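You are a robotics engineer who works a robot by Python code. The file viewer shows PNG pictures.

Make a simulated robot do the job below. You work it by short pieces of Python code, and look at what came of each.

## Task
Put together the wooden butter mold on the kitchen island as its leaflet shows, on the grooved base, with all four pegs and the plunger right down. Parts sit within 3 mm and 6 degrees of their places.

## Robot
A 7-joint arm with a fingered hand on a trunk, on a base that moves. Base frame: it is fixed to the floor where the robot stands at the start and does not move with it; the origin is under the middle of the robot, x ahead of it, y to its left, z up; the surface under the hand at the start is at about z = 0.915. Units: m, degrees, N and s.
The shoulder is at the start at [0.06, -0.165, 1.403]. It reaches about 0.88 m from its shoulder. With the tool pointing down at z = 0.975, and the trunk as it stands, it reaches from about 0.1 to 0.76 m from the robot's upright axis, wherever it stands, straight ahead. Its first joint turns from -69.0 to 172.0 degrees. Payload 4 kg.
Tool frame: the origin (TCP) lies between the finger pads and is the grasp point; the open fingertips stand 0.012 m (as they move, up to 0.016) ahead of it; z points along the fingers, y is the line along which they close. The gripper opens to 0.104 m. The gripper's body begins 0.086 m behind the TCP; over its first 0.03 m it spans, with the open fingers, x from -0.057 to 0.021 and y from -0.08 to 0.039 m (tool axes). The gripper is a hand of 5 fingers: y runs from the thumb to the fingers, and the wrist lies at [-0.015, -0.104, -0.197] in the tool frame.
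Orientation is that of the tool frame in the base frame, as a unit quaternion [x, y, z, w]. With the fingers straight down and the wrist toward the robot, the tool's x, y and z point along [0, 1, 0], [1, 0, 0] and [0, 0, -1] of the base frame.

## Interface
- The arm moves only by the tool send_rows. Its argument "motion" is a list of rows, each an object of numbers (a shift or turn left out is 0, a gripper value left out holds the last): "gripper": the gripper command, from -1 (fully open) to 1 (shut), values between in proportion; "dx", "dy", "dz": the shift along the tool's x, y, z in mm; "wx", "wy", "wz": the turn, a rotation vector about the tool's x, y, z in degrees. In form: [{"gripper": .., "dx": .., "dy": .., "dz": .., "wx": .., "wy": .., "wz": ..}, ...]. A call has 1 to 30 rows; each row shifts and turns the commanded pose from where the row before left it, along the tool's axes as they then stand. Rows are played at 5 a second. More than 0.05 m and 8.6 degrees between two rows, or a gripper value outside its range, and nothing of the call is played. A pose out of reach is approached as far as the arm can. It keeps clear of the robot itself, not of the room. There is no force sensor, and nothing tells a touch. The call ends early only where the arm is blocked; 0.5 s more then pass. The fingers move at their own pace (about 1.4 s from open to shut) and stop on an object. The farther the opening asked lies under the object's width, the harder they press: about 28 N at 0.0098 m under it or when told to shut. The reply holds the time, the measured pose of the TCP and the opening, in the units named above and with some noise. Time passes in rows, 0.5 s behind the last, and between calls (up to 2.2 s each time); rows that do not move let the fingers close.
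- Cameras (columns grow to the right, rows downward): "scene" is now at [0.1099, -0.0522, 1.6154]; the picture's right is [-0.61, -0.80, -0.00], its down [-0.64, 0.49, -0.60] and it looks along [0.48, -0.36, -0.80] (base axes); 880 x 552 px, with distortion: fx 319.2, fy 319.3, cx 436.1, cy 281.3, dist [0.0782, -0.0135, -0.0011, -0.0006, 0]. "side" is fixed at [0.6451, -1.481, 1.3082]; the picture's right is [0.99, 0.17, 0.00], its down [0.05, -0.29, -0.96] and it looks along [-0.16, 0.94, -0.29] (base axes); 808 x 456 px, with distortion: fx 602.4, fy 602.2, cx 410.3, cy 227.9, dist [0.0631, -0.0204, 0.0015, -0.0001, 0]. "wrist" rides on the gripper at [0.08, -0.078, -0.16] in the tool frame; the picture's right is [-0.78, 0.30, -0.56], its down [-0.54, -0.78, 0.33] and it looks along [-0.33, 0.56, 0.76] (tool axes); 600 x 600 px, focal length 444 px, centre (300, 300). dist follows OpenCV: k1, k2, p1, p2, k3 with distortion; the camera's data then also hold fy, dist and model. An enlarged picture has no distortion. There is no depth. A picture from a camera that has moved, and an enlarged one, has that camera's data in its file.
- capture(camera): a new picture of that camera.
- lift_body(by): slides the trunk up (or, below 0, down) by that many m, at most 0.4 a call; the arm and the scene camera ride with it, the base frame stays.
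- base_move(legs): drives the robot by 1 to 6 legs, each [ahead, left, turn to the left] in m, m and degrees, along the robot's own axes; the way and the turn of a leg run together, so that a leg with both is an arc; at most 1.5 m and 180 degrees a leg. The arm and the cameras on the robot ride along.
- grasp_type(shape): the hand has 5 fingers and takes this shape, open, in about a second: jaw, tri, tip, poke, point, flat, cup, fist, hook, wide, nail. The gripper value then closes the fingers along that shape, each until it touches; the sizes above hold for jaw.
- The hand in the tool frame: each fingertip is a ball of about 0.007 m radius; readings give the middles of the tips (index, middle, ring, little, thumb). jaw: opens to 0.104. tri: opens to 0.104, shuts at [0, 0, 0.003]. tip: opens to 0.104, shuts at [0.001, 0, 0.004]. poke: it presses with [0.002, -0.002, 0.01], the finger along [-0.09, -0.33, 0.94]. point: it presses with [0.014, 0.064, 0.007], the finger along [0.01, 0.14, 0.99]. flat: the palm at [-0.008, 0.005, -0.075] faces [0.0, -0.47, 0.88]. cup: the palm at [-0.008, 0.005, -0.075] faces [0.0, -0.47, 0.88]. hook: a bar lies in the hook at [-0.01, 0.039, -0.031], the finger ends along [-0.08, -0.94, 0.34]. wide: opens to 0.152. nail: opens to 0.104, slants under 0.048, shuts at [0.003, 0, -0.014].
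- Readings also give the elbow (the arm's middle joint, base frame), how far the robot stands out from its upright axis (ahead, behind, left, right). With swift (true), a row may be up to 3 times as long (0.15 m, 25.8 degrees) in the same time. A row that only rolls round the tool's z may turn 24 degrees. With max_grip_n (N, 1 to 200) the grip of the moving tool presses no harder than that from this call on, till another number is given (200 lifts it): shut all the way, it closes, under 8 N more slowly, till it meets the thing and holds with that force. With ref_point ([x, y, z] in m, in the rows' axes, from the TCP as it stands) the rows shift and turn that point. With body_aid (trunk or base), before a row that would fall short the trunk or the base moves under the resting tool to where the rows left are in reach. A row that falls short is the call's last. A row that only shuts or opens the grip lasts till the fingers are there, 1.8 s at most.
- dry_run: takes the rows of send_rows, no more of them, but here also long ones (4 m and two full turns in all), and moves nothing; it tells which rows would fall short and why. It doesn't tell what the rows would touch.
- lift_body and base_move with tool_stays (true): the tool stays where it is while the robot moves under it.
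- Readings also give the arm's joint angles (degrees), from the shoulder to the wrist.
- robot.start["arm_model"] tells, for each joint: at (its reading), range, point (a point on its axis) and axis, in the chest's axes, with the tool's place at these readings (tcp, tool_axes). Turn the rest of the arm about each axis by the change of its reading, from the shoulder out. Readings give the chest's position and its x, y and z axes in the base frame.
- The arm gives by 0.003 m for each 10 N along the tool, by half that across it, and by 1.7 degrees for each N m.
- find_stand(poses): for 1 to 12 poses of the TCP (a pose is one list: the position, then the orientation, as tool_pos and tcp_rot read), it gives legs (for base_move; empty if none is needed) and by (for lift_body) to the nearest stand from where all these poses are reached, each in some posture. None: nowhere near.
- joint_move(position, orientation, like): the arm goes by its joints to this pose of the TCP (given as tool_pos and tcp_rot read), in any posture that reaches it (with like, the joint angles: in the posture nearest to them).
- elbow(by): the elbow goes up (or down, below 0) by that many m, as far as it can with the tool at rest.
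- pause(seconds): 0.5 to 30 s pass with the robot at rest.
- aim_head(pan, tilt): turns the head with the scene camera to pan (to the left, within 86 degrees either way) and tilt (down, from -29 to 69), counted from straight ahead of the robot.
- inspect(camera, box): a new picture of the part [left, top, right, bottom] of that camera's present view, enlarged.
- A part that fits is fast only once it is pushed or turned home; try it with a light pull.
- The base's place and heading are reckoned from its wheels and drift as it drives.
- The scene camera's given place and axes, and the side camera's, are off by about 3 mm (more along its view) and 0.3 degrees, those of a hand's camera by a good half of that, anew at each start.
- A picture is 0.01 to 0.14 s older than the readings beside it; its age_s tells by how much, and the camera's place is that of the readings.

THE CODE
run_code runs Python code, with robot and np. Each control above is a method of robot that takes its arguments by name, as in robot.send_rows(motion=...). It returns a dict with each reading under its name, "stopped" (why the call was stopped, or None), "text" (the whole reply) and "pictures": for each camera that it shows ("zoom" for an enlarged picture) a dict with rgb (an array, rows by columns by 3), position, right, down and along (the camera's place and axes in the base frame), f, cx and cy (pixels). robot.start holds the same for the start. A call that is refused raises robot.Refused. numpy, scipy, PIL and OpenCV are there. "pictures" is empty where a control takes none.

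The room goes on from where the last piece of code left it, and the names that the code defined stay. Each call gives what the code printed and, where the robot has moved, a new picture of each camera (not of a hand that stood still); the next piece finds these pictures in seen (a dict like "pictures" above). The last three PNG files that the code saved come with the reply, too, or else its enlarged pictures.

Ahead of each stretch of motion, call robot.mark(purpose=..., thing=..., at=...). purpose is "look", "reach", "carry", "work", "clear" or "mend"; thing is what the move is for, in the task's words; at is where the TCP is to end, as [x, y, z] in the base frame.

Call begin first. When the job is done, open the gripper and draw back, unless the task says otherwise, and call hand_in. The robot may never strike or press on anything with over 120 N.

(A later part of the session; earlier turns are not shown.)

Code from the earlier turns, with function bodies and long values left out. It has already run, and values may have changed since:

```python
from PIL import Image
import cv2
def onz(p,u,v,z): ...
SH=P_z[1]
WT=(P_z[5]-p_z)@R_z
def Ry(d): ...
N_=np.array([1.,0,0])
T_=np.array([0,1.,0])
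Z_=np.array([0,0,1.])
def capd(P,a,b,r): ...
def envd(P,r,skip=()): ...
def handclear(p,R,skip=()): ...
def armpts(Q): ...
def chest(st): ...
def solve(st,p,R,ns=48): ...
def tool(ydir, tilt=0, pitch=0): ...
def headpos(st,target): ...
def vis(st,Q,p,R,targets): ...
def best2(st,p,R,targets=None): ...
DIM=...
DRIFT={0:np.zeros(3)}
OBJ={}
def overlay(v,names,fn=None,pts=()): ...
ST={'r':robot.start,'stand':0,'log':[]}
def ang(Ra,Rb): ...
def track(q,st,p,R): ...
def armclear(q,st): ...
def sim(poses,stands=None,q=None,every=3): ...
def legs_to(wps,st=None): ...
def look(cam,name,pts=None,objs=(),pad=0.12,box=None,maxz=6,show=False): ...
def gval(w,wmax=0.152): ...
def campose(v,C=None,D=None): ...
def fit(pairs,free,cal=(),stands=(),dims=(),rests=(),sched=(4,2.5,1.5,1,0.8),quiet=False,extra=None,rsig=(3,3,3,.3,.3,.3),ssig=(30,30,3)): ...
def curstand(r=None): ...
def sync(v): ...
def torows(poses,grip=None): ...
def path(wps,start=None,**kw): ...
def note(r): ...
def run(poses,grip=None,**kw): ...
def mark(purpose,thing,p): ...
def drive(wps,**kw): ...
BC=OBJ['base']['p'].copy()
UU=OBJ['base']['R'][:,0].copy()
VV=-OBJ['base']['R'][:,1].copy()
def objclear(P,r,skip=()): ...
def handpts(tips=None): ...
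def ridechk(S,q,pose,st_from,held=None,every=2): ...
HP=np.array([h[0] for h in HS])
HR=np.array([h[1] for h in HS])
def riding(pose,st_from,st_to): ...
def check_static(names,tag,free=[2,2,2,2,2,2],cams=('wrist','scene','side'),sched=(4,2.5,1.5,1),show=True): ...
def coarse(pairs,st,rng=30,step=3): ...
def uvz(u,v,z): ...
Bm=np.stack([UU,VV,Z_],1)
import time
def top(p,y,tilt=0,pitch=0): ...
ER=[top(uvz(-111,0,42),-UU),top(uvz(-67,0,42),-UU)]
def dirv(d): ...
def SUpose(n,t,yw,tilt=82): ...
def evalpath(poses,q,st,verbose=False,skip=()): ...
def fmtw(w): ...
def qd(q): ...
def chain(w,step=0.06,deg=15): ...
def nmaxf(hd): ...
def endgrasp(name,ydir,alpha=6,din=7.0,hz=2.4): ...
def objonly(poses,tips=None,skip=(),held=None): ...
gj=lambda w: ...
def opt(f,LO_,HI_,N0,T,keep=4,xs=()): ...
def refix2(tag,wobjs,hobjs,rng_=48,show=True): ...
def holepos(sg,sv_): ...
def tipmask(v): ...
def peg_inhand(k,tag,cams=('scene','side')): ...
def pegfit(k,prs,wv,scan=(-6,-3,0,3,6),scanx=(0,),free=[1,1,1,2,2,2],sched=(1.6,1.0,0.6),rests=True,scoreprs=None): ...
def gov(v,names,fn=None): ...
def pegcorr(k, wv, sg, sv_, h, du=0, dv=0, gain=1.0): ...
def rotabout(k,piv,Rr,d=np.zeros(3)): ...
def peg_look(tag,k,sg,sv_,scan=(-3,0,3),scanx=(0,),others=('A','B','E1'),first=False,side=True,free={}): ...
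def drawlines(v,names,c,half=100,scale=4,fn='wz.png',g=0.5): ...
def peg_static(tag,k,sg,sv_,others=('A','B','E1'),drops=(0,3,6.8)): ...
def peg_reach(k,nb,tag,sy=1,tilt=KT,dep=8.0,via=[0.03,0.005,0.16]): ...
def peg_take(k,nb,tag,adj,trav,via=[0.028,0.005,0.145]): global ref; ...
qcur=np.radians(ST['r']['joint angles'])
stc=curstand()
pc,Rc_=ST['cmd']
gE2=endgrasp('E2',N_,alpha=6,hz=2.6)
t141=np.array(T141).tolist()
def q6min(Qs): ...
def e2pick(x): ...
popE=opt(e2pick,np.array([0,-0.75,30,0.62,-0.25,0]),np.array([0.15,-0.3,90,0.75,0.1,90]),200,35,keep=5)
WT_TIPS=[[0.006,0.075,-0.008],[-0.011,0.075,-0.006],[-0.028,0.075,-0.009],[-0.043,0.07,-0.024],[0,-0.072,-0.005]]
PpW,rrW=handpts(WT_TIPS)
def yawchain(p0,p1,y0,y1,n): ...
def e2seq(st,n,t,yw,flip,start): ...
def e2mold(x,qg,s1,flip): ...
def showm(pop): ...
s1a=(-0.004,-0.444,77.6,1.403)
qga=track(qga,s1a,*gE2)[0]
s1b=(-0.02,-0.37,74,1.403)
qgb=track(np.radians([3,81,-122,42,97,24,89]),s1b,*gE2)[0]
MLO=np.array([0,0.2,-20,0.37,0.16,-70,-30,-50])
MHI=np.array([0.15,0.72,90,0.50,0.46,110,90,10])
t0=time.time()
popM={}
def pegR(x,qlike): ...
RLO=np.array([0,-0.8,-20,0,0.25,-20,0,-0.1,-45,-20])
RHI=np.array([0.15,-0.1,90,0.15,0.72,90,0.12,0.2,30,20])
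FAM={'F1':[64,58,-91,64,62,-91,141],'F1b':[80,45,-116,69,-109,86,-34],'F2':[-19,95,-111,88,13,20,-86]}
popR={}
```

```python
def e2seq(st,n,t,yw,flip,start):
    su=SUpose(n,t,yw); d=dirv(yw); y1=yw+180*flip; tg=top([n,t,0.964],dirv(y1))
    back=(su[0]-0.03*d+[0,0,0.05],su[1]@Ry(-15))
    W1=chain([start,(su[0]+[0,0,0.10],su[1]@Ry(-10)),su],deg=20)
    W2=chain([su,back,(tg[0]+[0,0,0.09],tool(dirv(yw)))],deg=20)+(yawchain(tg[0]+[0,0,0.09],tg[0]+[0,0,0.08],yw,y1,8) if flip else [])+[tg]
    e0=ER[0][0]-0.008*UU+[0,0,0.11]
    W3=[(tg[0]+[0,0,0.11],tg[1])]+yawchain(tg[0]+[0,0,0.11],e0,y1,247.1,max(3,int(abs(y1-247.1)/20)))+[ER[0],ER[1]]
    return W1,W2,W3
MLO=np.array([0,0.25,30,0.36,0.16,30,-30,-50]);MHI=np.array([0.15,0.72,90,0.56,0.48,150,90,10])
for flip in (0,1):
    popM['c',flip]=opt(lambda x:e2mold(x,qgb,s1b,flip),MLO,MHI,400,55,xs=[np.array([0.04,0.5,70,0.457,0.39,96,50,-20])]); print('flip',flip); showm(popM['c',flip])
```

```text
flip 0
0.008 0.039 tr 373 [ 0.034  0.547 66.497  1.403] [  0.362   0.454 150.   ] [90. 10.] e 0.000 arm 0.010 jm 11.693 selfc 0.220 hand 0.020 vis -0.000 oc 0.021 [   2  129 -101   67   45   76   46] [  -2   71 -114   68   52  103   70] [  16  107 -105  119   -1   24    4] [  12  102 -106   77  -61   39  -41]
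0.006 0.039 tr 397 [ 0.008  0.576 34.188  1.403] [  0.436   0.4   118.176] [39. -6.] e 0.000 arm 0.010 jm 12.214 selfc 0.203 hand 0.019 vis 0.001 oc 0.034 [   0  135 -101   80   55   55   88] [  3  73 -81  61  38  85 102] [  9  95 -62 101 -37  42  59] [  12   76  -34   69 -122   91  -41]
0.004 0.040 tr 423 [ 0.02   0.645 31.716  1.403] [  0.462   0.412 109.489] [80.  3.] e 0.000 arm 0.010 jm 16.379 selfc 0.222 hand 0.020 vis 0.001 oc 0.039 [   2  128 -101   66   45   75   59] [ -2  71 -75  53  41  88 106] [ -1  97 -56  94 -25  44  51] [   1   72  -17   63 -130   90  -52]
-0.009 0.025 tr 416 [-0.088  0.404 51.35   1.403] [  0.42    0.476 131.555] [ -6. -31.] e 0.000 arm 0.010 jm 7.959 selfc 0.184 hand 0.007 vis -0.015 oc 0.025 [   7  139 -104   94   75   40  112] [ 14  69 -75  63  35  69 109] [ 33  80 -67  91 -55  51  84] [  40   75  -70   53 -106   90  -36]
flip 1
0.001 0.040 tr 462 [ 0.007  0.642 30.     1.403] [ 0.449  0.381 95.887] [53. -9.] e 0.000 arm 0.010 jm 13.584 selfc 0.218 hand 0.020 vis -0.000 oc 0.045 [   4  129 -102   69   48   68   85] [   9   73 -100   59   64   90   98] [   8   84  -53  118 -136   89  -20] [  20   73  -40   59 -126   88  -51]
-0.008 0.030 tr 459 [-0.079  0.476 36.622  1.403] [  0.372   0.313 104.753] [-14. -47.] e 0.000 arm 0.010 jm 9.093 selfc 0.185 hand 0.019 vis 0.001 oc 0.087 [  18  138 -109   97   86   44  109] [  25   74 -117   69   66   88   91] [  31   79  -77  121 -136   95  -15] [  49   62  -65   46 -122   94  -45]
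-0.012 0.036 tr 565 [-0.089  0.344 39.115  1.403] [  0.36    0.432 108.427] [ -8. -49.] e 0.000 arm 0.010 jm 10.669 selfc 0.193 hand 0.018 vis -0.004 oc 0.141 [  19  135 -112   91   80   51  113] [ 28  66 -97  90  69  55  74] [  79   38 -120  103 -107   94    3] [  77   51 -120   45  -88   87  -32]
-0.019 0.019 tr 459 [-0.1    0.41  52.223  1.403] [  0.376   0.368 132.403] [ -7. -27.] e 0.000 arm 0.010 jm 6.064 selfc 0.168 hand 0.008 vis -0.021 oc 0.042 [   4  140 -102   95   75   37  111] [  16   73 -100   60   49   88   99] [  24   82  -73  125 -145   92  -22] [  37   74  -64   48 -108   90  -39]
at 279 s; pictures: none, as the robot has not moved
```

```python
def armworst(Qs,st,skip=('counter',)):
    P,r,el=armpts(np.array(Qs)); c,Rc=chest(st); D=envd(c+P@Rc.T,r,skip); k=min(D,key=lambda k:D[k].min()); return D[k].min(),k
def e2seq(st,n,t,yw,flip,start):
    su=SUpose(n,t,yw); d=dirv(yw); tg=top([n,t,0.964],d)
    back=(su[0]-0.03*d+[0,0,0.05],su[1]@Ry(-15))
    W1=chain([start,(su[0]+[0,0,0.10],su[1]@Ry(-10)),su],deg=20)
    W2=chain([su,back,(tg[0]+[0,0,0.09],tool(d))],deg=20)+[tg]
    e0=ER[0][0]-0.008*UU+[0,0,0.06]-0.01*VV
    W3=[(tg[0]+[0,0,0.04],tg[1])]+yawchain(tg[0]+[0,0,0.05],e0,yw,247.1,max(3,int(abs(yw-247.1)/20)))+[ER[0],ER[1]]
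    return W1,W2,W3
def e2mold(x,qg,s1,flip=0):
    dn,t2,h2,n,t,yw,y0,t0_=x; s2=(nmaxf(h2)-dn,t2,h2,1.403)
    su=SUpose(n,t,yw); oc=objclear(np.r_[su[0]+PpW@su[1].T,[su[0]+su[1]@WT]],np.r_[rrW,0.058])[0]
    if oc<0.02: return (-1,)
    trav=(np.array([0.70,-0.45,1.27]),tool(dirv(y0),t0_)); q,w,tr,Qs=evalpath(chain([gE2,(gE2[0]+[0,0,0.13],gE2[1]),trav],step=0.09,deg=20),qg,s1); W=[w]; Qk=[qd(q)]
    if w['e']>0.002: return (-1,)
    for Pp in e2seq(s2,n,t,yw,flip,riding(trav,s1,s2)):
        q,w,a,Qn=evalpath(Pp,q,s2); w['arm']=armworst(Qn,s2)[0]; W.append(w);tr+=a;Qk.append(qd(q)); Qs+=Qn
        if w['e']>0.002: return (-1-w['e'],)
    m=dict((k,min(w[k] for w in W)) for k in W[0]); v_=min(vis(s2,q[None],*ER[1],[uvz(-90,-40,45)])[0],0.1); q4=min(a[3] for a in Qs)*57.3
    sc=min(m['jm']/300,m['arm']+0.03,m['selfc'],m['hand']+0.04,oc+0.025,(q4-12)/400)
    return (sc-tr/12000+0.4*np.clip(v_,-0.02,0.03),sc,tr,np.round(s2,3),np.round((n,t,yw),3),np.round((y0,t0_)),m,v_,oc,Qk,np.array(x))
MLO=np.array([0,0.35,20,0.37,0.25,70,20,-40]);MHI=np.array([0.12,0.72,90,0.50,0.45,150,100,10])
popM['d']=opt(lambda x:e2mold(x,qgb,s1b),MLO,MHI,300,110,keep=5,xs=[np.clip(a[-1],MLO,MHI) for a in popM['c',0]]); showm(popM['d'])
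print(handclear(*ER[0],('counter',)),handclear(*SUpose(0.457,0.39,96),('counter',)))
```

```text
0.040 0.074 tr 407 [ 0.007  0.654 31.734  1.403] [  0.375   0.444 121.646] [81. -4.] e 0.000 arm 0.047 jm 22.331 selfc 0.233 hand 0.043 vis -0.002 oc 0.081 [  1 124 -97  59  41  81  68] [ -5  74 -76  63  31  88  99] [ -6 100 -57 107 -30  37  46] [   6   70  -17   58 -134   90  -56]
0.030 0.070 tr 404 [-0.006  0.584 37.05   1.403] [  0.406   0.429 118.475] [ 33. -30.] e 0.000 arm 0.040 jm 20.954 selfc 0.225 hand 0.036 vis -0.015 oc 0.061 [  10  126 -106   67   54   71  108] [ 12  75 -99  67  47  86  94] [ 21  97 -77 105 -36  38  59] [  27   81  -60   64 -111   83  -41]
0.030 0.070 tr 400 [ 0.017  0.652 33.714  1.403] [ 0.449  0.4   95.921] [81. -2.] e 0.000 arm 0.041 jm 21.079 selfc 0.229 hand 0.037 vis -0.017 oc 0.052 [  1 126 -97  61  42  79  65] [   4   74 -101   61   69   94   94] [ 12 101 -77  96  -4  37  41] [  12   81  -43   62 -114   81  -48]
0.025 0.066 tr 394 [ 0.004  0.557 48.697  1.403] [  0.442   0.45  116.518] [ 33. -28.] e 0.000 arm 0.036 jm 20.043 selfc 0.222 hand 0.032 vis -0.050 oc 0.042 [   8  127 -105   68   53   70  106] [  17   74 -117   69   67   94   87] [ 27 102 -90 105 -18  32  49] [ 23  94 -78  71 -92  68 -35]
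0.021 0.061 tr 392 [-0.053  0.545 45.354  1.403] [  0.401   0.389 109.544] [ 56. -10.] e 0.000 arm 0.031 jm 18.450 selfc 0.221 hand 0.027 vis -0.027 oc 0.087 [  2 129 -99  68  47  70  85] [  10   74 -111   64   70   96   91] [ 21 102 -86 100  -9  35  43] [  22   81  -55   54 -107   82  -44]
(np.float64(0.04837184719255763), 'shelfL') (np.float64(0.08778647674597387), 'shelfL')
at 279 s; pictures: none, as the robot has not moved
```

```python
hv=look('scene','hmat')
print([a for a in dir(hv) if not a.startswith('_')])
```

```text
['R', 'arm', 'cam', 'cx', 'cy', 'dist', 'f', 'fy', 'g', 'mask', 'name', 'o', 'pr', 'rgb', 'stand', 'tips', 'tool']
at 279 s; pictures: none, as the robot has not moved
```

```python
def pixz(v,u,w_,z):
    o,R=campose(v); pd=dict(f=v.f,fy=v.fy,cx=v.cx,cy=v.cy,dist=v.dist,right=R[:,0],down=R[:,1],along=R[:,2],position=o); return onz(pd,u,w_,z)
for uv_ in [(425,295),(378,398),(450,430),(482,310)]: print(uv_,pixz(hv,*uv_,0).round(3))
for uv_ in [(540,147),(455,405)]: print('counter',pixz(hv,*uv_,0.916).round(3))
im=hv.rgb.copy(); P_,r_,el_=armpts(qcur[None]); c_,Rch=chest(stc); o_,Rcam=campose(hv)
for X,r1 in list(zip(c_+P_[0]@Rch.T,r_))+[(c_+Rch@SH,0.08)]:
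    u=hv.pr(X,o_,Rcam); d_=np.linalg.norm(X-o_); e1_=np.cross(X-o_,Z_); e1_/=np.linalg.norm(e1_); e2_=np.cross(X-o_,e1_)/d_
    for a_ in np.linspace(0,6.28,60):
        u=hv.pr(X+r1*(np.cos(a_)*e1_+np.sin(a_)*e2_),o_,Rcam)
        if abs(u).max()<3000: cv2.circle(im,(int(u[0]),int(u[1])),1,(255,255,0),-1)
Image.fromarray(im).save('arm.png'); print(SH,o_,headpos(stc,BC))
```

```text
(425, 295) [1.077 0.945 0.   ]
(378, 398) [0.431 0.932 0.   ]
(450, 430) [0.421 0.555 0.   ]
(482, 310) [1.097 0.591 0.   ]
counter [1.302 0.532 0.916]
counter [0.278 0.527 0.916]
[ 0.059  -0.1586  0.0007] [0.0832 0.4952 1.6133] [0.0904 0.4461 1.6137]
at 279 s; pictures: arm.png
```

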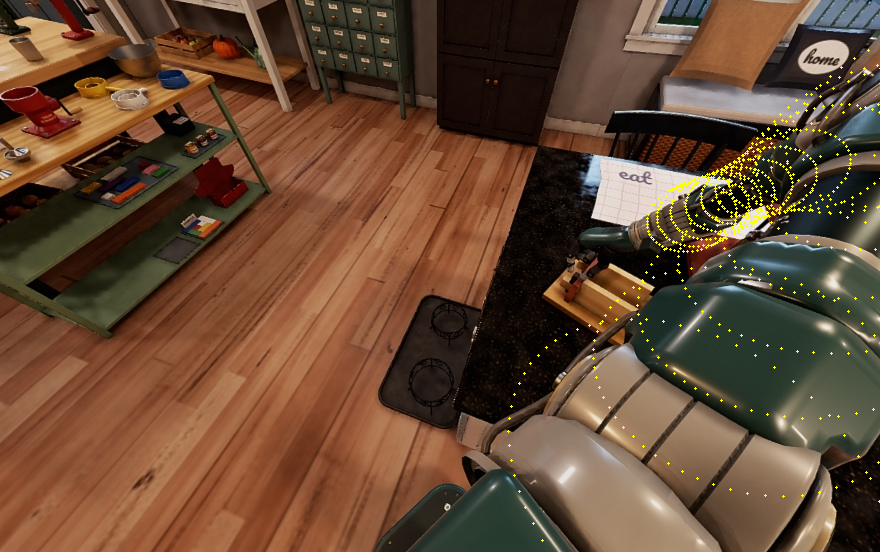

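```python
def vis(st,Q,p,R,targets):
    c,Rc=chest(st); P,r,el=armpts(Q); Pw=c+P@Rc.T; out=[]
    for X in targets:
        h=headpos(st,X); out.append(np.minimum((capd(Pw,h,X,0)-r).min(1),min((capd(p+HP[:5]@R.T,h,X,0)-HR[:5]).min(),float(capd((c+Rc@SH)[None],h,X,0)[0])-0.07)))
    return np.min(out,0)
MLO=np.array([0,0.35,10,0.41,0.25,70,20,-40]);MHI=np.array([0.12,0.72,90,0.50,0.425,150,100,10])
popM['e']=opt(lambda x:e2mold(x,qgb,s1b),MLO,MHI,100,90,keep=4,xs=[np.clip(a[-1],MLO,MHI) for a in popM['d']]); showm(popM['e'])
popR['F2b']=opt(lambda x:pegR(x,np.array(FAM['F2'])),RLO,RHI,200,60,xs=[a[-1] for a in popR['F2']]); showm(popR['F2b'])
```

```text
0.034 0.071 tr 389 [ 0.015  0.662 31.734  1.403] [  0.41    0.425 116.13 ] [76. -5.] e 0.000 arm 0.041 jm 21.344 selfc 0.230 hand 0.036 vis -0.009 oc 0.065 [  2 126 -98  61  42  78  71] [ -1  73 -82  56  39  92 101] [  3 100 -65 100 -25  42  44] [  11   76  -34   59 -122   85  -52]
0.032 0.073 tr 403 [-0.006  0.6   37.05   1.403] [  0.41    0.421 115.551] [ 34. -31.] e 0.000 arm 0.043 jm 21.789 selfc 0.227 hand 0.039 vis -0.019 oc 0.066 [  10  125 -106   66   53   73  108] [  13   74 -104   64   52   91   93] [ 25  99 -83 103 -30  38  54] [  29   82  -64   63 -110   81  -43]
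0.031 0.072 tr 406 [ 0.017  0.65  33.714  1.403] [ 0.438  0.409 94.069] [81. -3.] e 0.000 arm 0.042 jm 21.571 selfc 0.230 hand 0.038 vis -0.016 oc 0.068 [  1 125 -97  61  41  80  66] [   6   75 -104   67   71   93   90] [ 12 102 -78 100  -2  33  40] [   9   80  -40   62 -115   82  -48]
0.027 0.069 tr 408 [-0.058  0.568 44.851  1.403] [  0.422   0.413 106.234] [ 55. -15.] e 0.000 arm 0.042 jm 20.743 selfc 0.227 hand 0.038 vis -0.035 oc 0.079 [   4  126 -100   64   46   74   90] [  12   74 -109   63   72   94   94] [ 22 100 -84  96 -10  37  48] [  26   80  -61   49 -106   80  -48]
0.060 0.076 tr 188 [ 0.024 -0.334 80.86   1.403] [-0.014  0.485 80.852  1.403] [  0.08   0.03 -13.11   6.36] e 0.000 arm 0.054 jm 23.108 selfc 0.238 hand 0.036 vis 0.038 oc 0.000 [ -19  124 -118   66    4   64 -108] [ -21   97 -107   79   -1   17 -102] [-32 101 -94  77   1  38 -84] [ -22   90 -110   48    7   55  -88]
0.060 0.074 tr 161 [-0.007 -0.272 73.81   1.403] [-0.005  0.465 82.186  1.403] [ 0.03  0.02 -9.48 10.76] e 0.000 arm 0.063 jm 22.373 selfc 0.237 hand 0.034 vis 0.037 oc 0.000 [ -20  125 -115   65    1   62 -116] [ -23   93 -101   60   -8   31 -103] [-32 101 -94  76   2  42 -86] [ -22   89 -110   48    8   59  -90]
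0.053 0.068 tr 165 [-0.018 -0.264 73.368  1.403] [ 0.008  0.423 82.339  1.403] [ 0.04  0.07 -6.54 16.43] e 0.000 arm 0.073 jm 23.284 selfc 0.240 hand 0.033 vis 0.028 oc 0.000 [ -27  123 -108   59    2   70 -119] [ -25   88 -100   48   -8   43 -106] [-42 104 -83  78   1  47 -86] [-33  92 -92  51   0  63 -88]
0.052 0.075 tr 232 [-0.021 -0.24  67.171  1.403] [ 0.012  0.435 86.657  1.403] [ 0.04 -0.09 11.95  5.28] e 0.000 arm 0.045 jm 22.437 selfc 0.232 hand 0.036 vis 0.043 oc 0.000 [  10  122 -123   49  -13   49 -133] [-22  95 -92  60 -25  28 -92] [ -20  103 -105   87   -2   32  -79] [  -6   94 -124   63    7   47  -86]
at 279 s; pictures: none, as the robot has not moved
```

```python
ES1=(-0.02,-0.39,74,1.403); ES2=(0.012,0.645,34,1.403)
etrav=(np.array([0.70,-0.44,1.29]),tool(dirv(60),-10)); e=riding(etrav,ES1,stc); print(e[0])
Pl=path([(pc+[0,0,0.03],Rc_),(pc+[0.005,0.005,0.10],Rc_),e],v=0.045,w=7)
q1,w_,a_,_=evalpath(Pl,qcur,stc); print(len(Pl),fmtw(w_),qd(q1)); objonly(Pl)
BKE=[(-0.37,0.18,64),(-0.37,-0.2,70),ES1[:3]]
L,S=legs_to(BKE); print(L); ridechk(S,q1,e,stc)
Pk=path([(gE2[0]+[0.005,-0.005,0.15],gE2[1]),(gE2[0]+[0,0,0.035],gE2[1])],start=etrav,v=0.045,w=7)
sim(Pk+[gE2],ES1,q1,every=2)
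```

```text
[0.6646 0.1848 1.2877]
10 e 0.000 arm 0.050 jm 15.146 selfc 0.215 hand 0.046 [  0 131 -94  68  44  71  86]
k117 k152 k194 k1136 k1172 k0205 A230 A250 A262 A267
[[-0.393, 0.1897, 6.02], [-0.35, -0.1485, 6.0], [-0.0726, -0.3917, 4.0]]
arm frame45 frame31 frame22 frame63 frame123 frame165 frame193 frame231 frame275 leaflet287 leaflet268 leaflet245 leaflet237 leaflet247 leaflet274
0:frame41 1:frame39 2:frame27 3:frame17 4:frame11 5:frame14 6:frame32 7:frame45 8:frame58 9:frame83 10:frame81 11:frame83 12:frame93 13:frame109 14:frame129 15:frame152 16:shelfU165 17:shelfU173 18:leaflet183 19:leaflet174 20:leaflet144 21:leaflet119 22:leaflet101 23:leaflet92 24:leaflet93 25:leaflet103 26:leaflet121 27:leaflet145 28:leaflet173 29:leaflet204
foot 0.279
0 [ 0.703 -0.449  1.288] [  0 131 -95  69  45  69  87] e0.000 arm 0.291 leaflet hand 0.221 leaflet [ 0.41 -0.45  1.61]
2 [ 0.713 -0.485  1.277] [  0 132 -99  72  49  61  90] e0.000 arm 0.277 leaflet hand 0.215 leaflet [ 0.41 -0.46  1.62]
4 [ 0.723 -0.521  1.258] [  -1  132 -102   76   54   51   93] e0.000 arm 0.255 leaflet hand 0.204 leaflet [ 0.41 -0.45  1.61]
6 [ 0.733 -0.557  1.228] [  -1  130 -104   78   60   39   95] e0.000 arm 0.225 leaflet hand 0.190 leaflet [ 0.42 -0.46  1.6 ]
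8 [ 0.742 -0.593  1.177] [   1  124 -104   79   67   26   95] e0.000 arm 0.179 leaflet hand 0.175 leaflet [ 0.43 -0.47  1.58]
10 [ 0.747 -0.616  1.094] [  12  115 -109   75   78   12   85] e0.000 arm 0.117 leaflet hand 0.114 leaflet [ 0.45 -0.5   1.52]
12 [ 0.745 -0.615  1.008] [  33  105 -125   68  102    9   58] e0.000 arm 0.073 leaflet hand 0.074 leaflet [ 0.46 -0.52  1.46]
14 [ 0.742 -0.612  0.96 ] [  32   96 -132   62  112   14   56] e0.000 arm 0.057 leaflet hand 0.071 leaflet [ 0.48 -0.49  1.41]
15 [ 0.742 -0.612  0.925] [  30   88 -139   56  115   19   64] e0.000 arm 0.046 leaflet hand 0.081 leaflet [ 0.48 -0.47  1.37]
at 279 s; pictures: none, as the robot has not moved
```

```python
def ridemin(S,q,pose,st_from):
    c,Rc=chest(st_from); pl_,Rl=Rc.T@(pose[0]-c),Rc.T@pose[1]; m=9
    for st in S:
        c,Rc=chest(st); m=min(m,armclear(q,st)[0],handclear(c+Rc@pl_,Rc@Rl)[0])
    return m
def e2pick(x):
    dn,t1,h1,an,at_,ay,tl=x; s1=(nmaxf(h1)-dn,t1,h1,1.403)
    trav=(np.array([an,t1+at_,1.29]),tool(dirv(ay),tl)); e=riding(trav,s1,stc)
    qt,w0,a0,Qa=evalpath(chain([(pc,Rc_),(pc+[0,0,0.06],Rc_),e]),qcur,stc)
    if w0['e']>0.002: return (-1-w0['e'],)
    qg,w1,a1,Qb=evalpath(chain([trav,(gE2[0]+[0.005,0,0.14],gE2[1]),gE2],step=0.04,deg=8),qt,s1)
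    if w1['e']>0.002: return (-1-w1['e'],)
    L,S=legs_to([(-0.37,0.25,(2*58+h1)/3),(-0.37,t1+0.18,(58+2*h1)/3),s1[:3]]); rm=ridemin(S[::2],qt,e,stc)
    m=dict((k,min(w0[k],w1[k])) for k in w0); m['q6']=q6min(Qa+Qb); m['ride']=rm; sc=min(m['jm']/300,m['arm']+0.012,m['selfc'],m['hand']+0.04,(min(qg[3],qt[3])*57.3-12)/400,m['q6']/380,rm-0.012)
    return (sc-(a0/2+a1)/8000,sc,a0,a1,np.round(s1,3),np.round([an,at_,ay,tl],2),m,qd(qt),qd(qg),np.array(x))
popE=opt(e2pick,np.array([0,-0.6,50,0.6,-0.25,0,-25]),np.array([0.12,-0.2,90,0.75,0.15,100,10]),200,70,keep=5,xs=[np.array([0.06,-0.33,71,0.68,0.0,60,-10])])
for a in popE: print('%.3f'%a[1],int(a[2]),int(a[3]),a[4],a[5],fmtw(a[6]),a[7],a[8])
```

```text
0.048 32 78 [-0.024 -0.33  70.775  1.403] [ 0.7  -0.04 75.29 -1.94] e 0.000 arm 0.036 jm 15.167 selfc 0.217 hand 0.072 q6 18.863 ride 0.060 [ -4 132 -84  69  40  71  74] [  11   83 -128   46  102   24   82]
0.047 31 74 [-0.02  -0.313 67.407  1.403] [ 0.69 -0.06 62.56 -9.74] e 0.000 arm 0.036 jm 14.542 selfc 0.215 hand 0.072 q6 18.011 ride 0.064 [ -7 132 -82  70  43  70  85] [   7   84 -117   46   95   21   80]
0.044 32 79 [-0.032 -0.384 75.8    1.403] [ 0.69  0.05 63.88 -9.88] e 0.000 arm 0.038 jm 13.398 selfc 0.211 hand 0.072 q6 16.766 ride 0.059 [ -8 134 -82  72  45  66  89] [  12   84 -129   50  108   22   79]
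0.042 33 71 [ 0.009 -0.281 64.462  1.403] [ 0.73 -0.11 46.92 -7.67] e 0.000 arm 0.046 jm 12.737 selfc 0.209 hand 0.072 q6 18.277 ride 0.058 [ -8 134 -85  73  48  62  90] [  13   86 -122   51  102   23   69]
0.039 53 68 [-0.001 -0.356 74.985  1.403] [  0.75  -0.03  23.9  -16.86] e 0.000 arm 0.050 jm 11.882 selfc 0.206 hand 0.071 q6 20.798 ride 0.051 [ -8 135 -94  78  62  54 108] [  11   85 -131   56  117   27   69]
at 279 s; pictures: none, as the robot has not moved
```

```python
ES1=(-0.012,-0.33,71,1.403)
etrav=(np.array([0.70,-0.36,1.28]),tool(dirv(68),-6)); e=riding(etrav,ES1,stc); print(e[0])
Pl=path([(pc+[0,0,0.03],Rc_),(pc+[0.005,0.002,0.10],Rc_),e],v=0.045,w=7)
q1,w_,a_,_=evalpath(Pl,qcur,stc); print(len(Pl),fmtw(w_),qd(q1)); m_=objonly(Pl)
BKE=[(-0.37,0.27,62),(-0.37,-0.15,67),ES1[:3]]
L,S=legs_to(BKE); print(L); rm=ridemin(S,q1,e,stc); print(rm)
assert w_['hand']>0.03 and w_['arm']>0.04 and m_>0.005 and rm>0.055
mark('clear','peg (left end board, near side)',e[0]); run(Pl,[gj(0.0155)]*2+[gj(0.03)]*(len(Pl)-2))
L,S=legs_to(BKE); ridechk(S,np.radians(ST['r']['joint angles']),ST['cmd'],curstand())
vs=check_static(['A','B','E1','k0','k1'],'100',free=[1,1,1,1,1,1])
```

```text
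[0.6733 0.2419 1.2777]
9 e 0.000 arm 0.096 jm 14.084 selfc 0.213 hand 0.092 [ -4 133 -84  73  41  67  80]
k116 k150 k191 k1132 k1169 k0203 k0231 A249 A257
[[-0.3182, 0.2278, 4.02], [-0.3792, -0.1809, 5.0], [-0.0398, -0.3988, 4.0]]
0.06775728330805672
t 281.1 stop None tcp [0.6743 0.2411 1.2765] err mm [ 1.  -0.8 -1.2] deg [0.12 0.04 0.27] w 0.0292
   q [-3.8, 133.5, -83.8, 73.6, 40.6, 66.6, 80.1] arm 0.110 frame elbow [0.387 0.27  1.62 ] stand [-0.014  0.432 57.979  1.401]
arm frame103 frame93 frame75 frame86 frame125 frame144 frame145 frame166 frame205 frame255 leaflet267 leaflet242 leaflet234 leaflet244 leaflet272
0:frame97 1:frame96 2:frame86 3:frame76 4:frame68 5:frame68 6:frame78 7:frame95 8:frame118 9:frame144 10:frame133 11:frame116 12:frame97 13:frame87 14:frame85 15:frame91 16:frame106 17:frame129 18:frame155 19:shelfU162 20:shelfU140 21:shelfU127 22:leaflet107 23:leaflet89 24:leaflet84 25:leaflet93 26:leaflet113 27:leaflet138 28:leaflet168 29:shelfU193
foot 0.293
A uvz [-0.4 40.1 35.1] X [ 1.     0.009 -0.001] Z [0.    0.011 1.   ]
B uvz [ -0.4 -39.7  34.8] X [1.    0.006 0.002] Z [-0.002 -0.004  1.   ]
E1 uvz [66.7  1.  35.2] X [-0.003  1.     0.001] Z [ 0.    -0.001  1.   ]
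k0 uvz [80.1 41.3 48. ] X [ 1.    -0.     0.007] Z [-0.007 -0.002  1.   ]
k1 uvz [ 80.7 -39.3  47.8] X [ 1.    -0.009 -0.002] Z [ 0.002 -0.006  1.   ]
at 281 s; pictures: scene, wrist, side, wr100.png, sc100.png, si100.png
```

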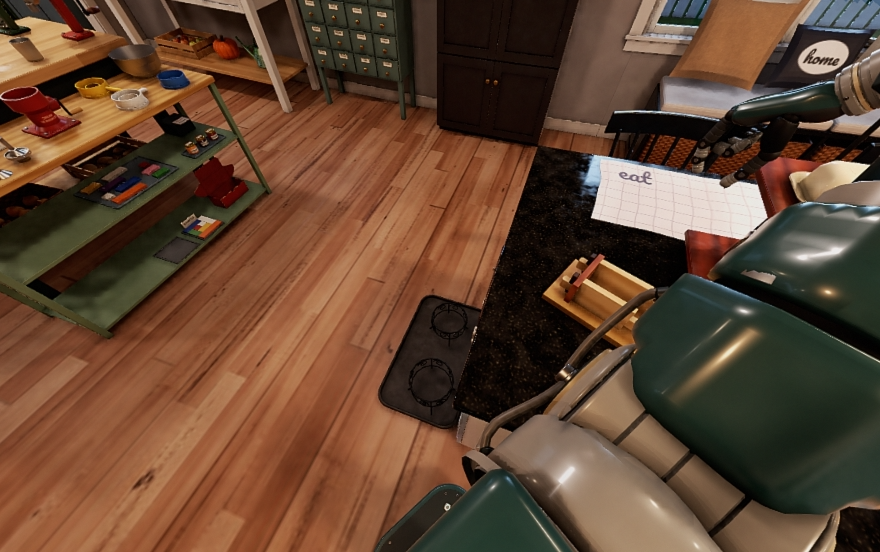

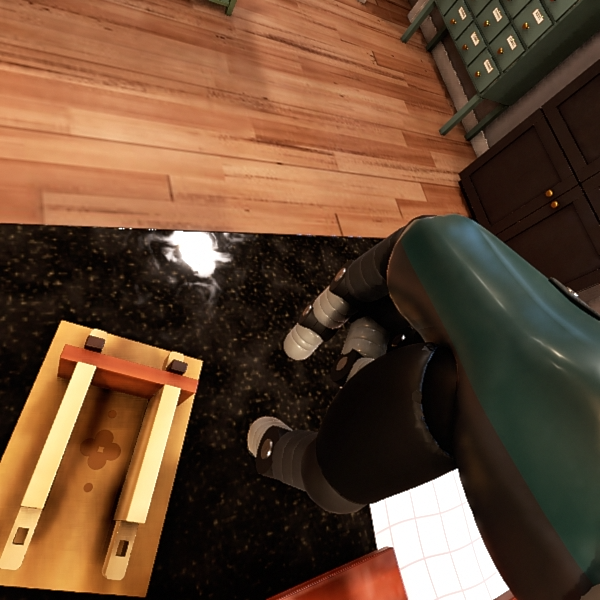

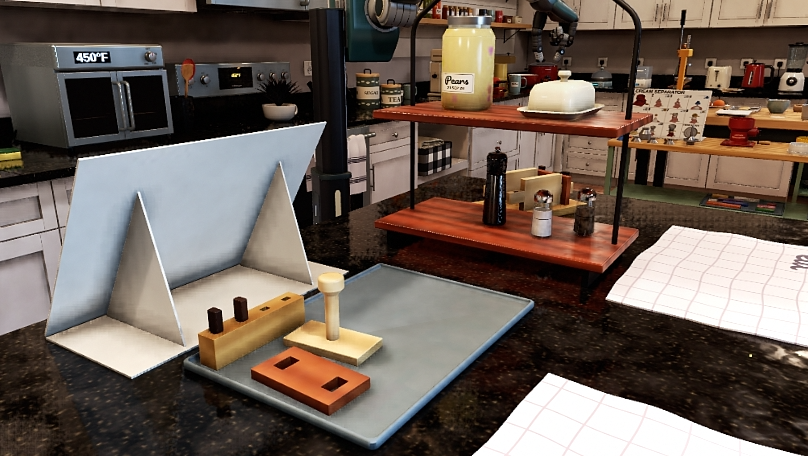

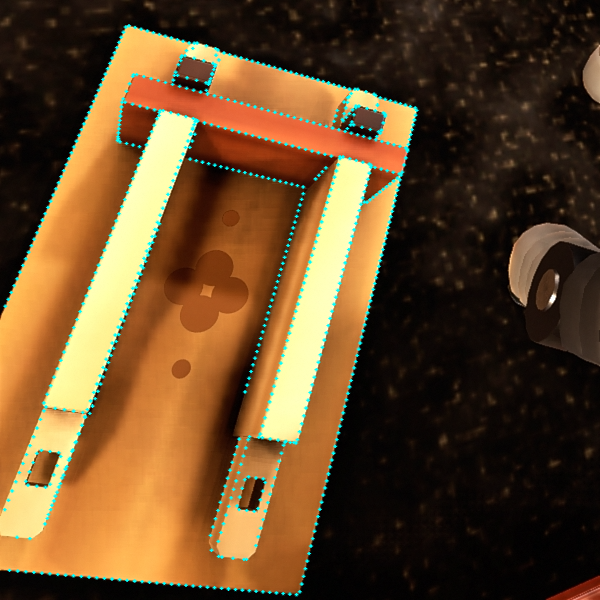

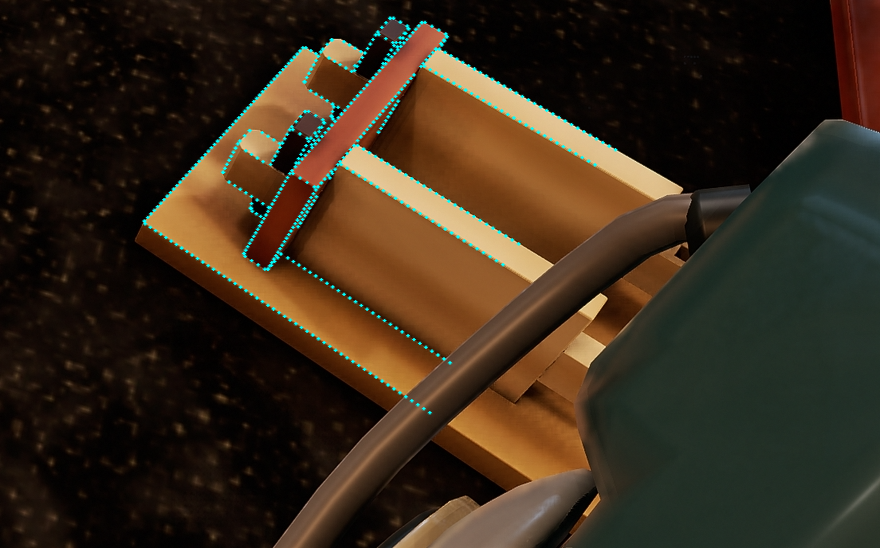

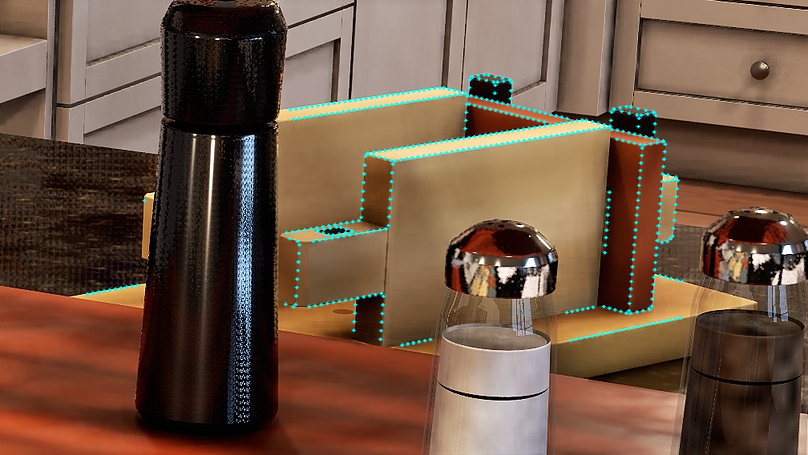

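```python
wa=look('wrist','wRA',pts=[uvz(-110,55,48),uvz(-55,25,48),uvz(-110,25,22),uvz(-55,55,70)],pad=0.1)
wb_=look('wrist','wRB',pts=[uvz(-110,-55,48),uvz(-55,-25,48),uvz(-110,-25,22),uvz(-55,-55,70)],pad=0.1)
every=['base','A','B','E1','k0','k1']
fit([(v,o) for v in vs for o in every]+[(v,o) for v in (wa,wb_) for o in ('A','B','base')],{'A':[1,1,1,1,1,1],'B':[1,1,1,1,1,1]},rests=[vs[0]],stands=[ST['stand']],sched=(2,1.3,0.8),ssig=(1,1,0.1),rsig=(5,5,5,.4,.4,.4))
for n_ in 'AB':
    o=OBJ[n_]; X=o['R'][:,0]*np.sign(o['R'][:,0]@UU); print(n_,'centre',((o['p']-BC)@Bm*1e3).round(1),'right tip',((o['p']-0.104*X-BC)@Bm*1e3).round(1),'hole',((holepos(-1,1 if n_=='A' else -1)[0]-BC)@Bm*1e3).round(1))
gov(wa,['A','base']); gov(wb_,['B','base']); print(DIM)
```

```text
wr100/base:234,0.08 wr100/A:167,0.27 wr100/B:159,0.16 wr100/E1:117,0.14 wr100/k0:18,0.17 wr100/k1:17,0.26 sc100/base:113,0.03 sc100/A:88,0.36 sc100/B:84,0.22 sc100/E1:101,0.22 sc100/k0:26,0.27 sc100/k1:30,0.23 si100/base:38,0.23 si100/A:165,0.14 si100/B:57,0.36 si100/E1:103,0.16 si100/k0:19,0.13 si100/k1:17,0.17 wRA/A:88,0.17 wRA/base:50,0.07 wRB/B:63,0.23 wRB/base:7,0.38
A centre [-0.4 40.1 35.1] right tip [-104.4   39.3   35.2] hole [-81.2  39.6  48.1]
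B centre [ -0.4 -39.6  34.8] right tip [-104.4  -40.3   34.6] hole [-81.3 -40.3  47.6]
{'sL': 60, 'sT': 7.6, 'sH': 39.8, 'tH': 13, 'tL': 104, 'tC': 100, 'tY': 5.6, 'h0': 74.8, 'h1': 86.9, 'hY': 4.3, 'eL': 63.9, 'eT': 6.65, 'eH': 34.85, 'm0': 31.2, 'm1': 48.7, 'mH': 13.8, 'bL': 120, 'bW': 80, 'bT': 18, 'gL': 60.85, 'g0': 31.2, 'g1': 48.85, 'gD': 5, 'pL': 58.5, 'pW': 31.2, 'pT': 11.1, 'kX': np.float64(4.855544474555017), 'kY': np.float64(7.336361229800103), 'kH': np.float64(29.708118730884046), 'nX': np.float64(5.216904727199148), 'nY': np.float64(3.400231357370855), 'nL': np.float64(39.72877099815149), 'nT': np.float64(8.83894262022617), 'tX': np.float64(3.5297330783466716), 'tYY': np.float64(3.605086165813624)}
at 281 s; pictures: wRA.png, wRB.png
```

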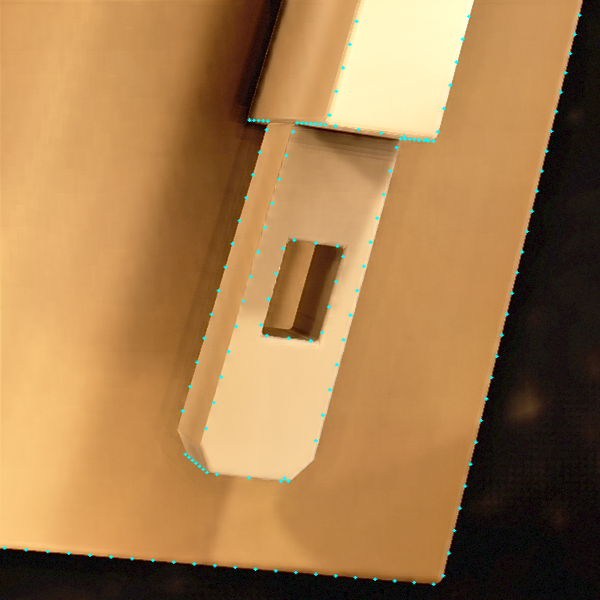

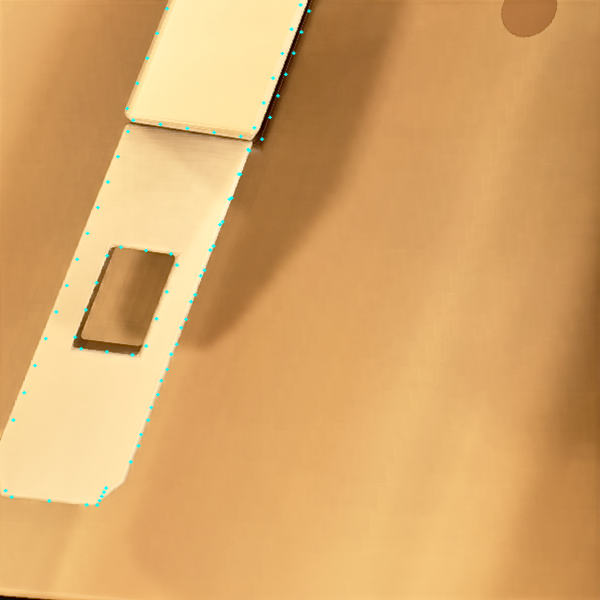

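```python
mark('reach','second end board',gE2[0])
drive(BKE)
r=robot.grasp_type(shape='wide'); note(r)
wv=refix2('101',['P','E2'],[])
print(curstand())
```

```text
legs [[-0.3181, 0.2277, 4.02], [-0.3792, -0.1809, 5.0], [-0.0398, -0.3988, 4.0]]
t 289.6 stop None tcp [ 0.6988 -0.3466  1.2795] err mm [0. 0. 0.] deg [0. 0. 0.] w 0.0292
   q [-4.6, 133.8, -83.8, 74.1, 41.5, 66.3, 79.7] arm 0.290 leaflet elbow [ 0.411 -0.389  1.623] stand [-0.017 -0.331 71.778  1.403]
t 290.5 stop None tcp [ 0.7017 -0.348   1.2793] err mm [ 2.8 -1.4 -0.2] deg [ 0.07 -0.04  0.08] w 0.148
   q [-4.7, 133.7, -83.8, 74.0, 41.5, 66.4, 79.8] arm 0.288 leaflet elbow [ 0.411 -0.389  1.621] stand [-0.017 -0.331 71.778  1.401]
Traceback (most recent call last):
  File "code193", line 4, in <module>
    wv=refix2('101',['P','E2'],[])
  File "code142", line 6, in refix2
    coarse(prs[:len(wobjs)],ST['stand'],rng=rng_); fit(prs[:len(wobjs)],{},stands=[ST['stand']],sched=(5,3,2),ssig=(5,5,0.7),quiet=True)
                                                   ~~~^^^^^^^^^^^^^^^^^^^^^^^^^^^^^^^^^^^^^^^^^^^^^^^^^^^^^^^^^^^^^^^^^^^^^^^^^^^^^^^^^^
  File "code29", line 48, in fit
    wt=np.concatenate([m['w'] for m in M]); c=max(0.25,w/4)
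ValueError: need at least one array to concatenate
at 291 s; pictures: scene, wrist, side, 1167_zoom.png
```

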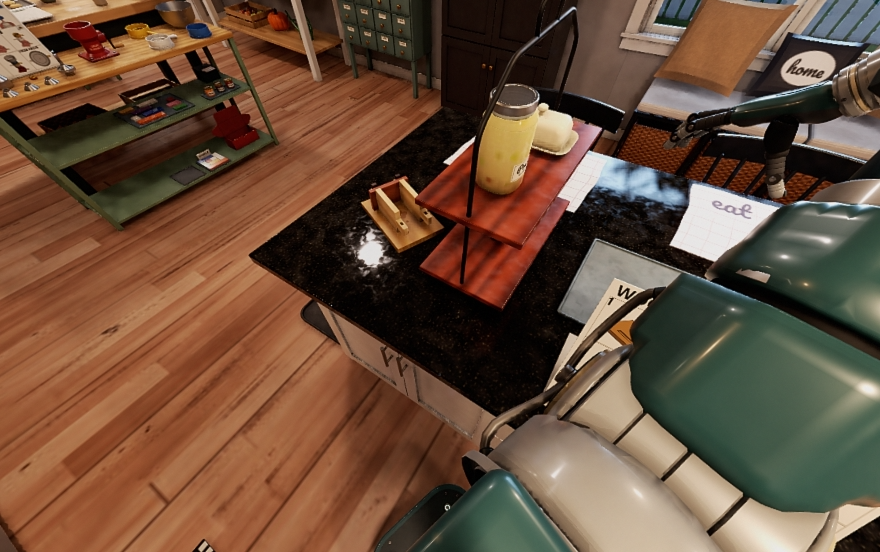

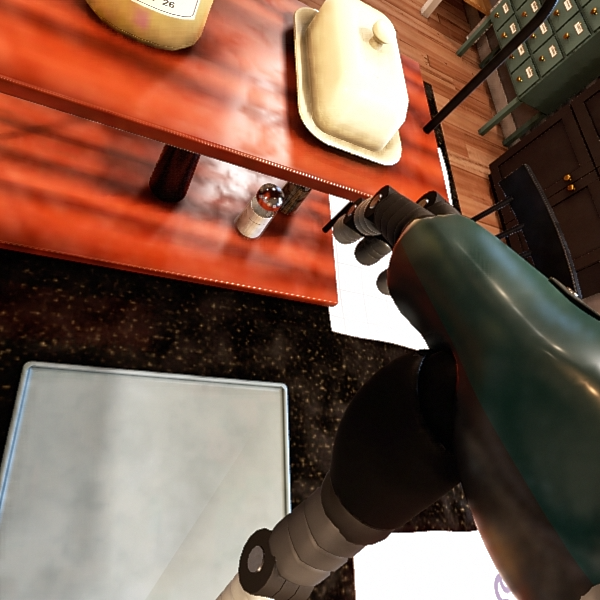

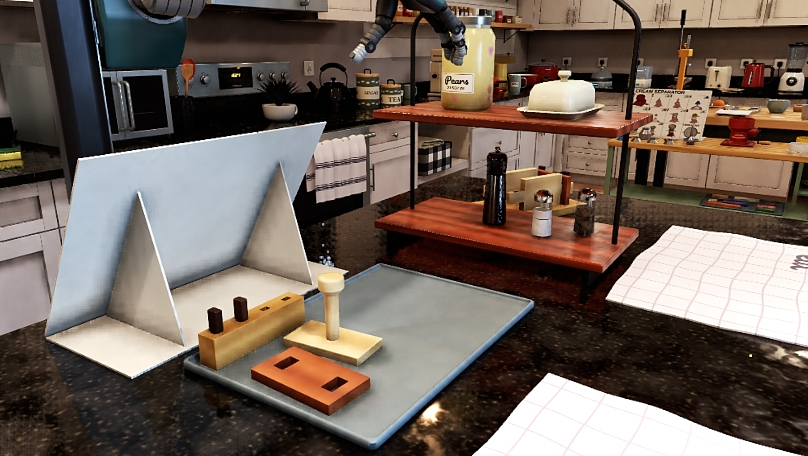

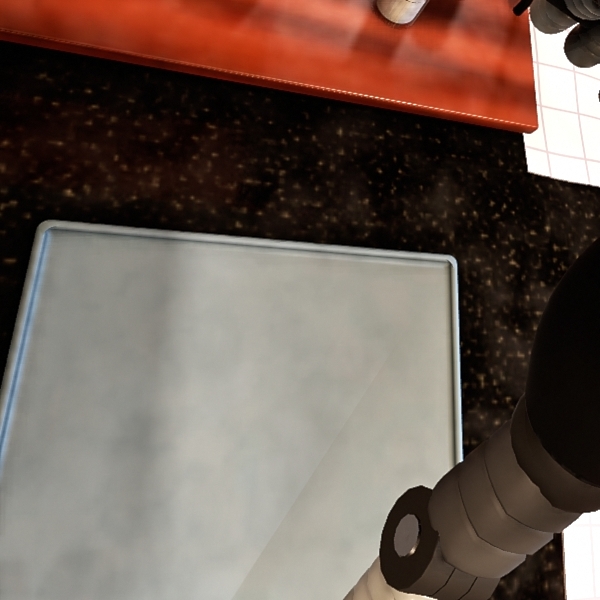

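```python
DRIFT[11][:2]+=48; print(DRIFT[11],np.round(curstand(),3))
wv=look('wrist','w101')
for uv_ in [(24,362),(288,383)]: print(pixz(wv,*uv_,0.925).round(4))
hv=look('scene','h101',objs=['base','E1'],pad=1.2)
prs=[(hv,o) for o in ('base','A','B','E1')]; D0=DRIFT[11].copy()
coarse(prs,11,rng=48); fit(prs,{},stands=[11],sched=(5,3,2,1),ssig=(10,10,0.3)); print(DRIFT[11]-D0,np.round(curstand(),3))
for uv_ in [(24,362),(288,383)]: print(pixz(wv,*uv_,0.925).round(4))
overlay(hv,['base','A','B','E1'],'o1.png')
```

```text
[-33.256  -22.1449  -6.2559] [-0.017 -0.331 71.778  1.401]
[ 0.5784 -0.2531  0.925 ]
[ 0.8818 -0.2452  0.925 ]
h101/base:84,0.17 h101/A:51,0.34 h101/B:74,0.26 h101/E1:70,0.23
[-1.6942 -7.395  -0.7632] [-0.019 -0.339 71.015  1.401]
[ 0.5776 -0.2684  0.925 ]
[ 0.8811 -0.2646  0.925 ]
at 291 s; pictures: o1.png
```

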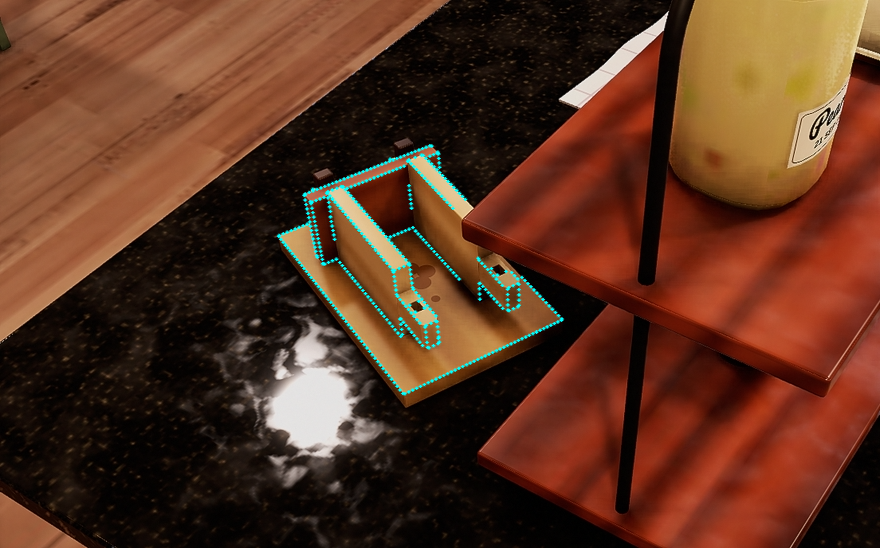

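```python
sync(wv)
gE2=endgrasp('E2',N_,alpha=6,hz=2.6)
Pk=path([(gE2[0]+[0.003,-0.006,0.16],gE2[1]),(gE2[0]+[0,-0.002,0.035],gE2[1])],v=0.045,w=7)
sim(Pk+[gE2],every=2); m_=objonly(Pk,tips=t141)
w_=evalpath(Pk+[gE2],np.radians(ST['r']['joint angles']),curstand())[1]; print(fmtw(w_))
print(robot.dry_run(motion=torows(Pk+[gE2],None))['text'][:600])
```

```text
sync [ 0.6997 -0.365   1.2793] terr [0. 0. 0. 0. 0. 0.]
0 [ 0.702 -0.377  1.279] [ -5 133 -85  72  42  66  81] e0.000 arm 0.287 leaflet hand 0.200 shelfU [ 0.41 -0.4   1.62]
2 [ 0.711 -0.423  1.275] [ -3 133 -91  74  47  60  84] e0.000 arm 0.277 leaflet hand 0.214 leaflet [ 0.41 -0.41  1.62]
4 [ 0.72  -0.471  1.263] [ -2 133 -97  76  51  52  88] e0.000 arm 0.260 leaflet hand 0.206 leaflet [ 0.41 -0.42  1.62]
6 [ 0.728 -0.517  1.241] [  -2  131 -101   77   56   43   91] e0.000 arm 0.237 leaflet hand 0.195 leaflet [ 0.41 -0.42  1.61]
8 [ 0.736 -0.564  1.206] [  -1  127 -104   76   62   34   94] e0.000 arm 0.203 leaflet hand 0.181 leaflet [ 0.43 -0.43  1.59]
10 [ 0.744 -0.608  1.139] [   4  118 -108   73   70   23   94] e0.000 arm 0.147 leaflet hand 0.143 leaflet [ 0.44 -0.45  1.54]
12 [ 0.745 -0.617  1.052] [  16  107 -116   66   82   17   82] e0.000 arm 0.092 leaflet hand 0.089 leaflet [ 0.46 -0.47  1.48]
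14 [ 0.743 -0.615  0.976] [  22   95 -128   58   97   20   73] e0.000 arm 0.060 leaflet hand 0.070 leaflet [ 0.47 -0.46  1.41]
16 [ 0.742 -0.612  0.925] [  18   84 -134   50  106   23   76] e0.000 arm 0.040 leaflet hand 0.081 leaflet [ 0.48 -0.44  1.35]
P271 P266 P260 P253 P245 P236 P224 P209 P189 P161 P126 P88 P55 P36 P21 P19
e 0.000 arm 0.040 jm 12.995 selfc 0.210 hand 0.070
every row is in reach
fingertips at the last pose, as now bent (base frame): [[0.619, -0.789, 0.937], [0.613, -0.805, 0.937], [0.601, -0.82, 0.939], [0.592, -0.832, 0.959], [0.464, -0.741, 0.937]]
at 291 s; pictures: scene, wrist, side
```

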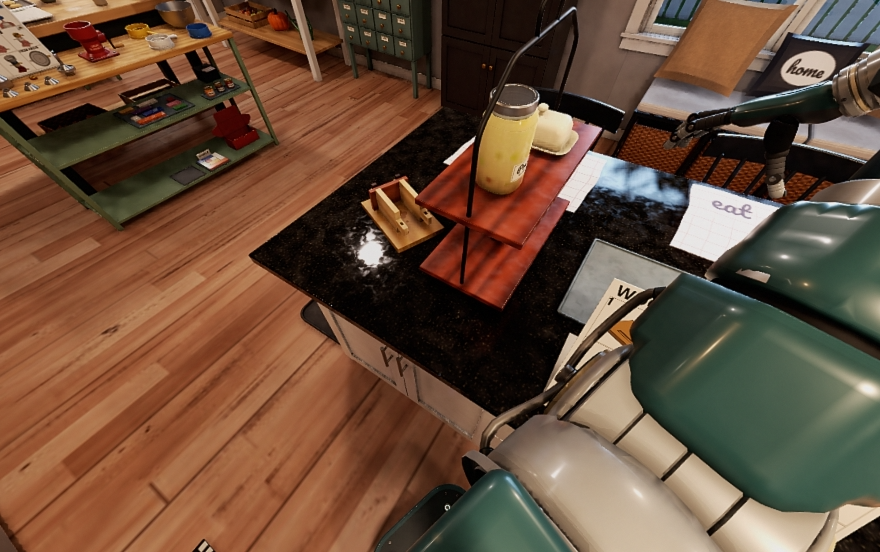

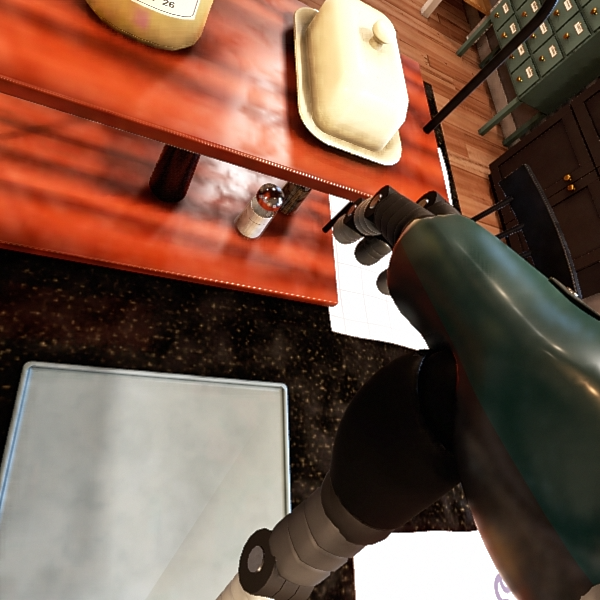

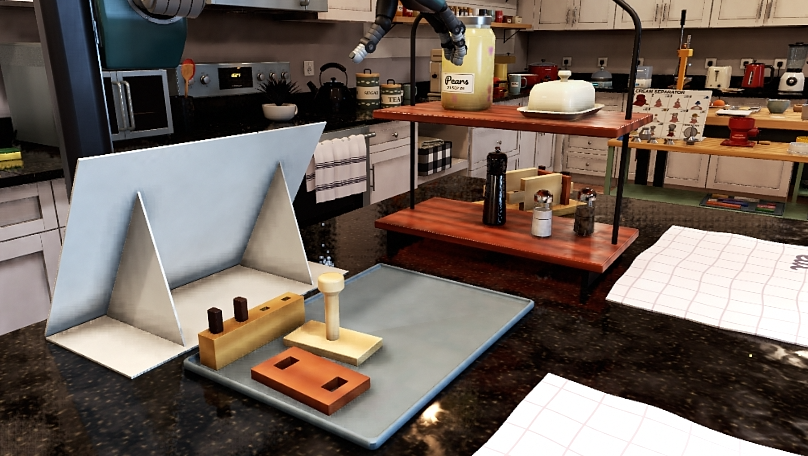

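```python
mark('reach','second end board',gE2[0]); run(Pk,gval(0.141))
wv=look('wrist','w102',objs=['E2'],pad=0.25); wp=look('wrist','wp102',objs=['P'],pad=0.1); sv=look('side','s102',objs=['E2','P'],pad=0.5)
prs=[(wv,'E2'),(wp,'P')]
fit(prs,{},stands=[ST['stand']],sched=(8,5,3,2),ssig=(5,5,0.3),quiet=True)
fit(prs+[(sv,'E2'),(sv,'P')],{'E2':[2,2,0.2,0.2,0.2,2]},rests=[wv],sched=(3,2,1.2,0.8),rsig=(4,4,4,.4,.4,.4)); sync(wv)
overlay(wv,['E2','P'],'o1.png'); overlay(wp,['E2','P'],'o2.png'); overlay(sv,['E2','P'],'o3.png')
gE2=endgrasp('E2',N_,alpha=6,hz=2.6); print(OBJ['E2']['p'],gE2[0],((gE2[0]-ST['cmd'][0])*1e3).round(1),ang(gE2[1],ST['cmd'][1]),ST['r']['fingertips'])
```

```text
t 295.0 stop None tcp [ 0.7417 -0.6109  0.9615] err mm [-0.5  2.6  1.1] deg [0.1  0.01 0.17] w 0.1421
   q [22.0, 93.2, -129.8, 58.4, 103.6, 20.8, 68.7] arm 0.052 leaflet elbow [ 0.474 -0.46   1.401] stand [-0.019 -0.339 71.015  1.403]
w102/E2:162,0.15 wp102/P:55,0.10 s102/E2:239,0.09 s102/P:61,0.08
sync [ 0.7397 -0.6156  0.9608] terr [ 0.42 -0.25 -0.77  0.14 -0.07  0.08]
[ 0.7411 -0.6327  0.93  ] [ 0.7422 -0.6115  0.9254] [  2.5   4.1 -35.4] 0.3106609683033045 [[0.0062, 0.0762, -0.01], [-0.0111, 0.0785, -0.0094], [-0.0286, 0.0786, -0.0126], [-0.0438, 0.0738, -0.0335], [0.0002, -0.0778, -0.0098]]
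at 295 s; pictures: scene, wrist, side, o1.png, o2.png, o3.png
```

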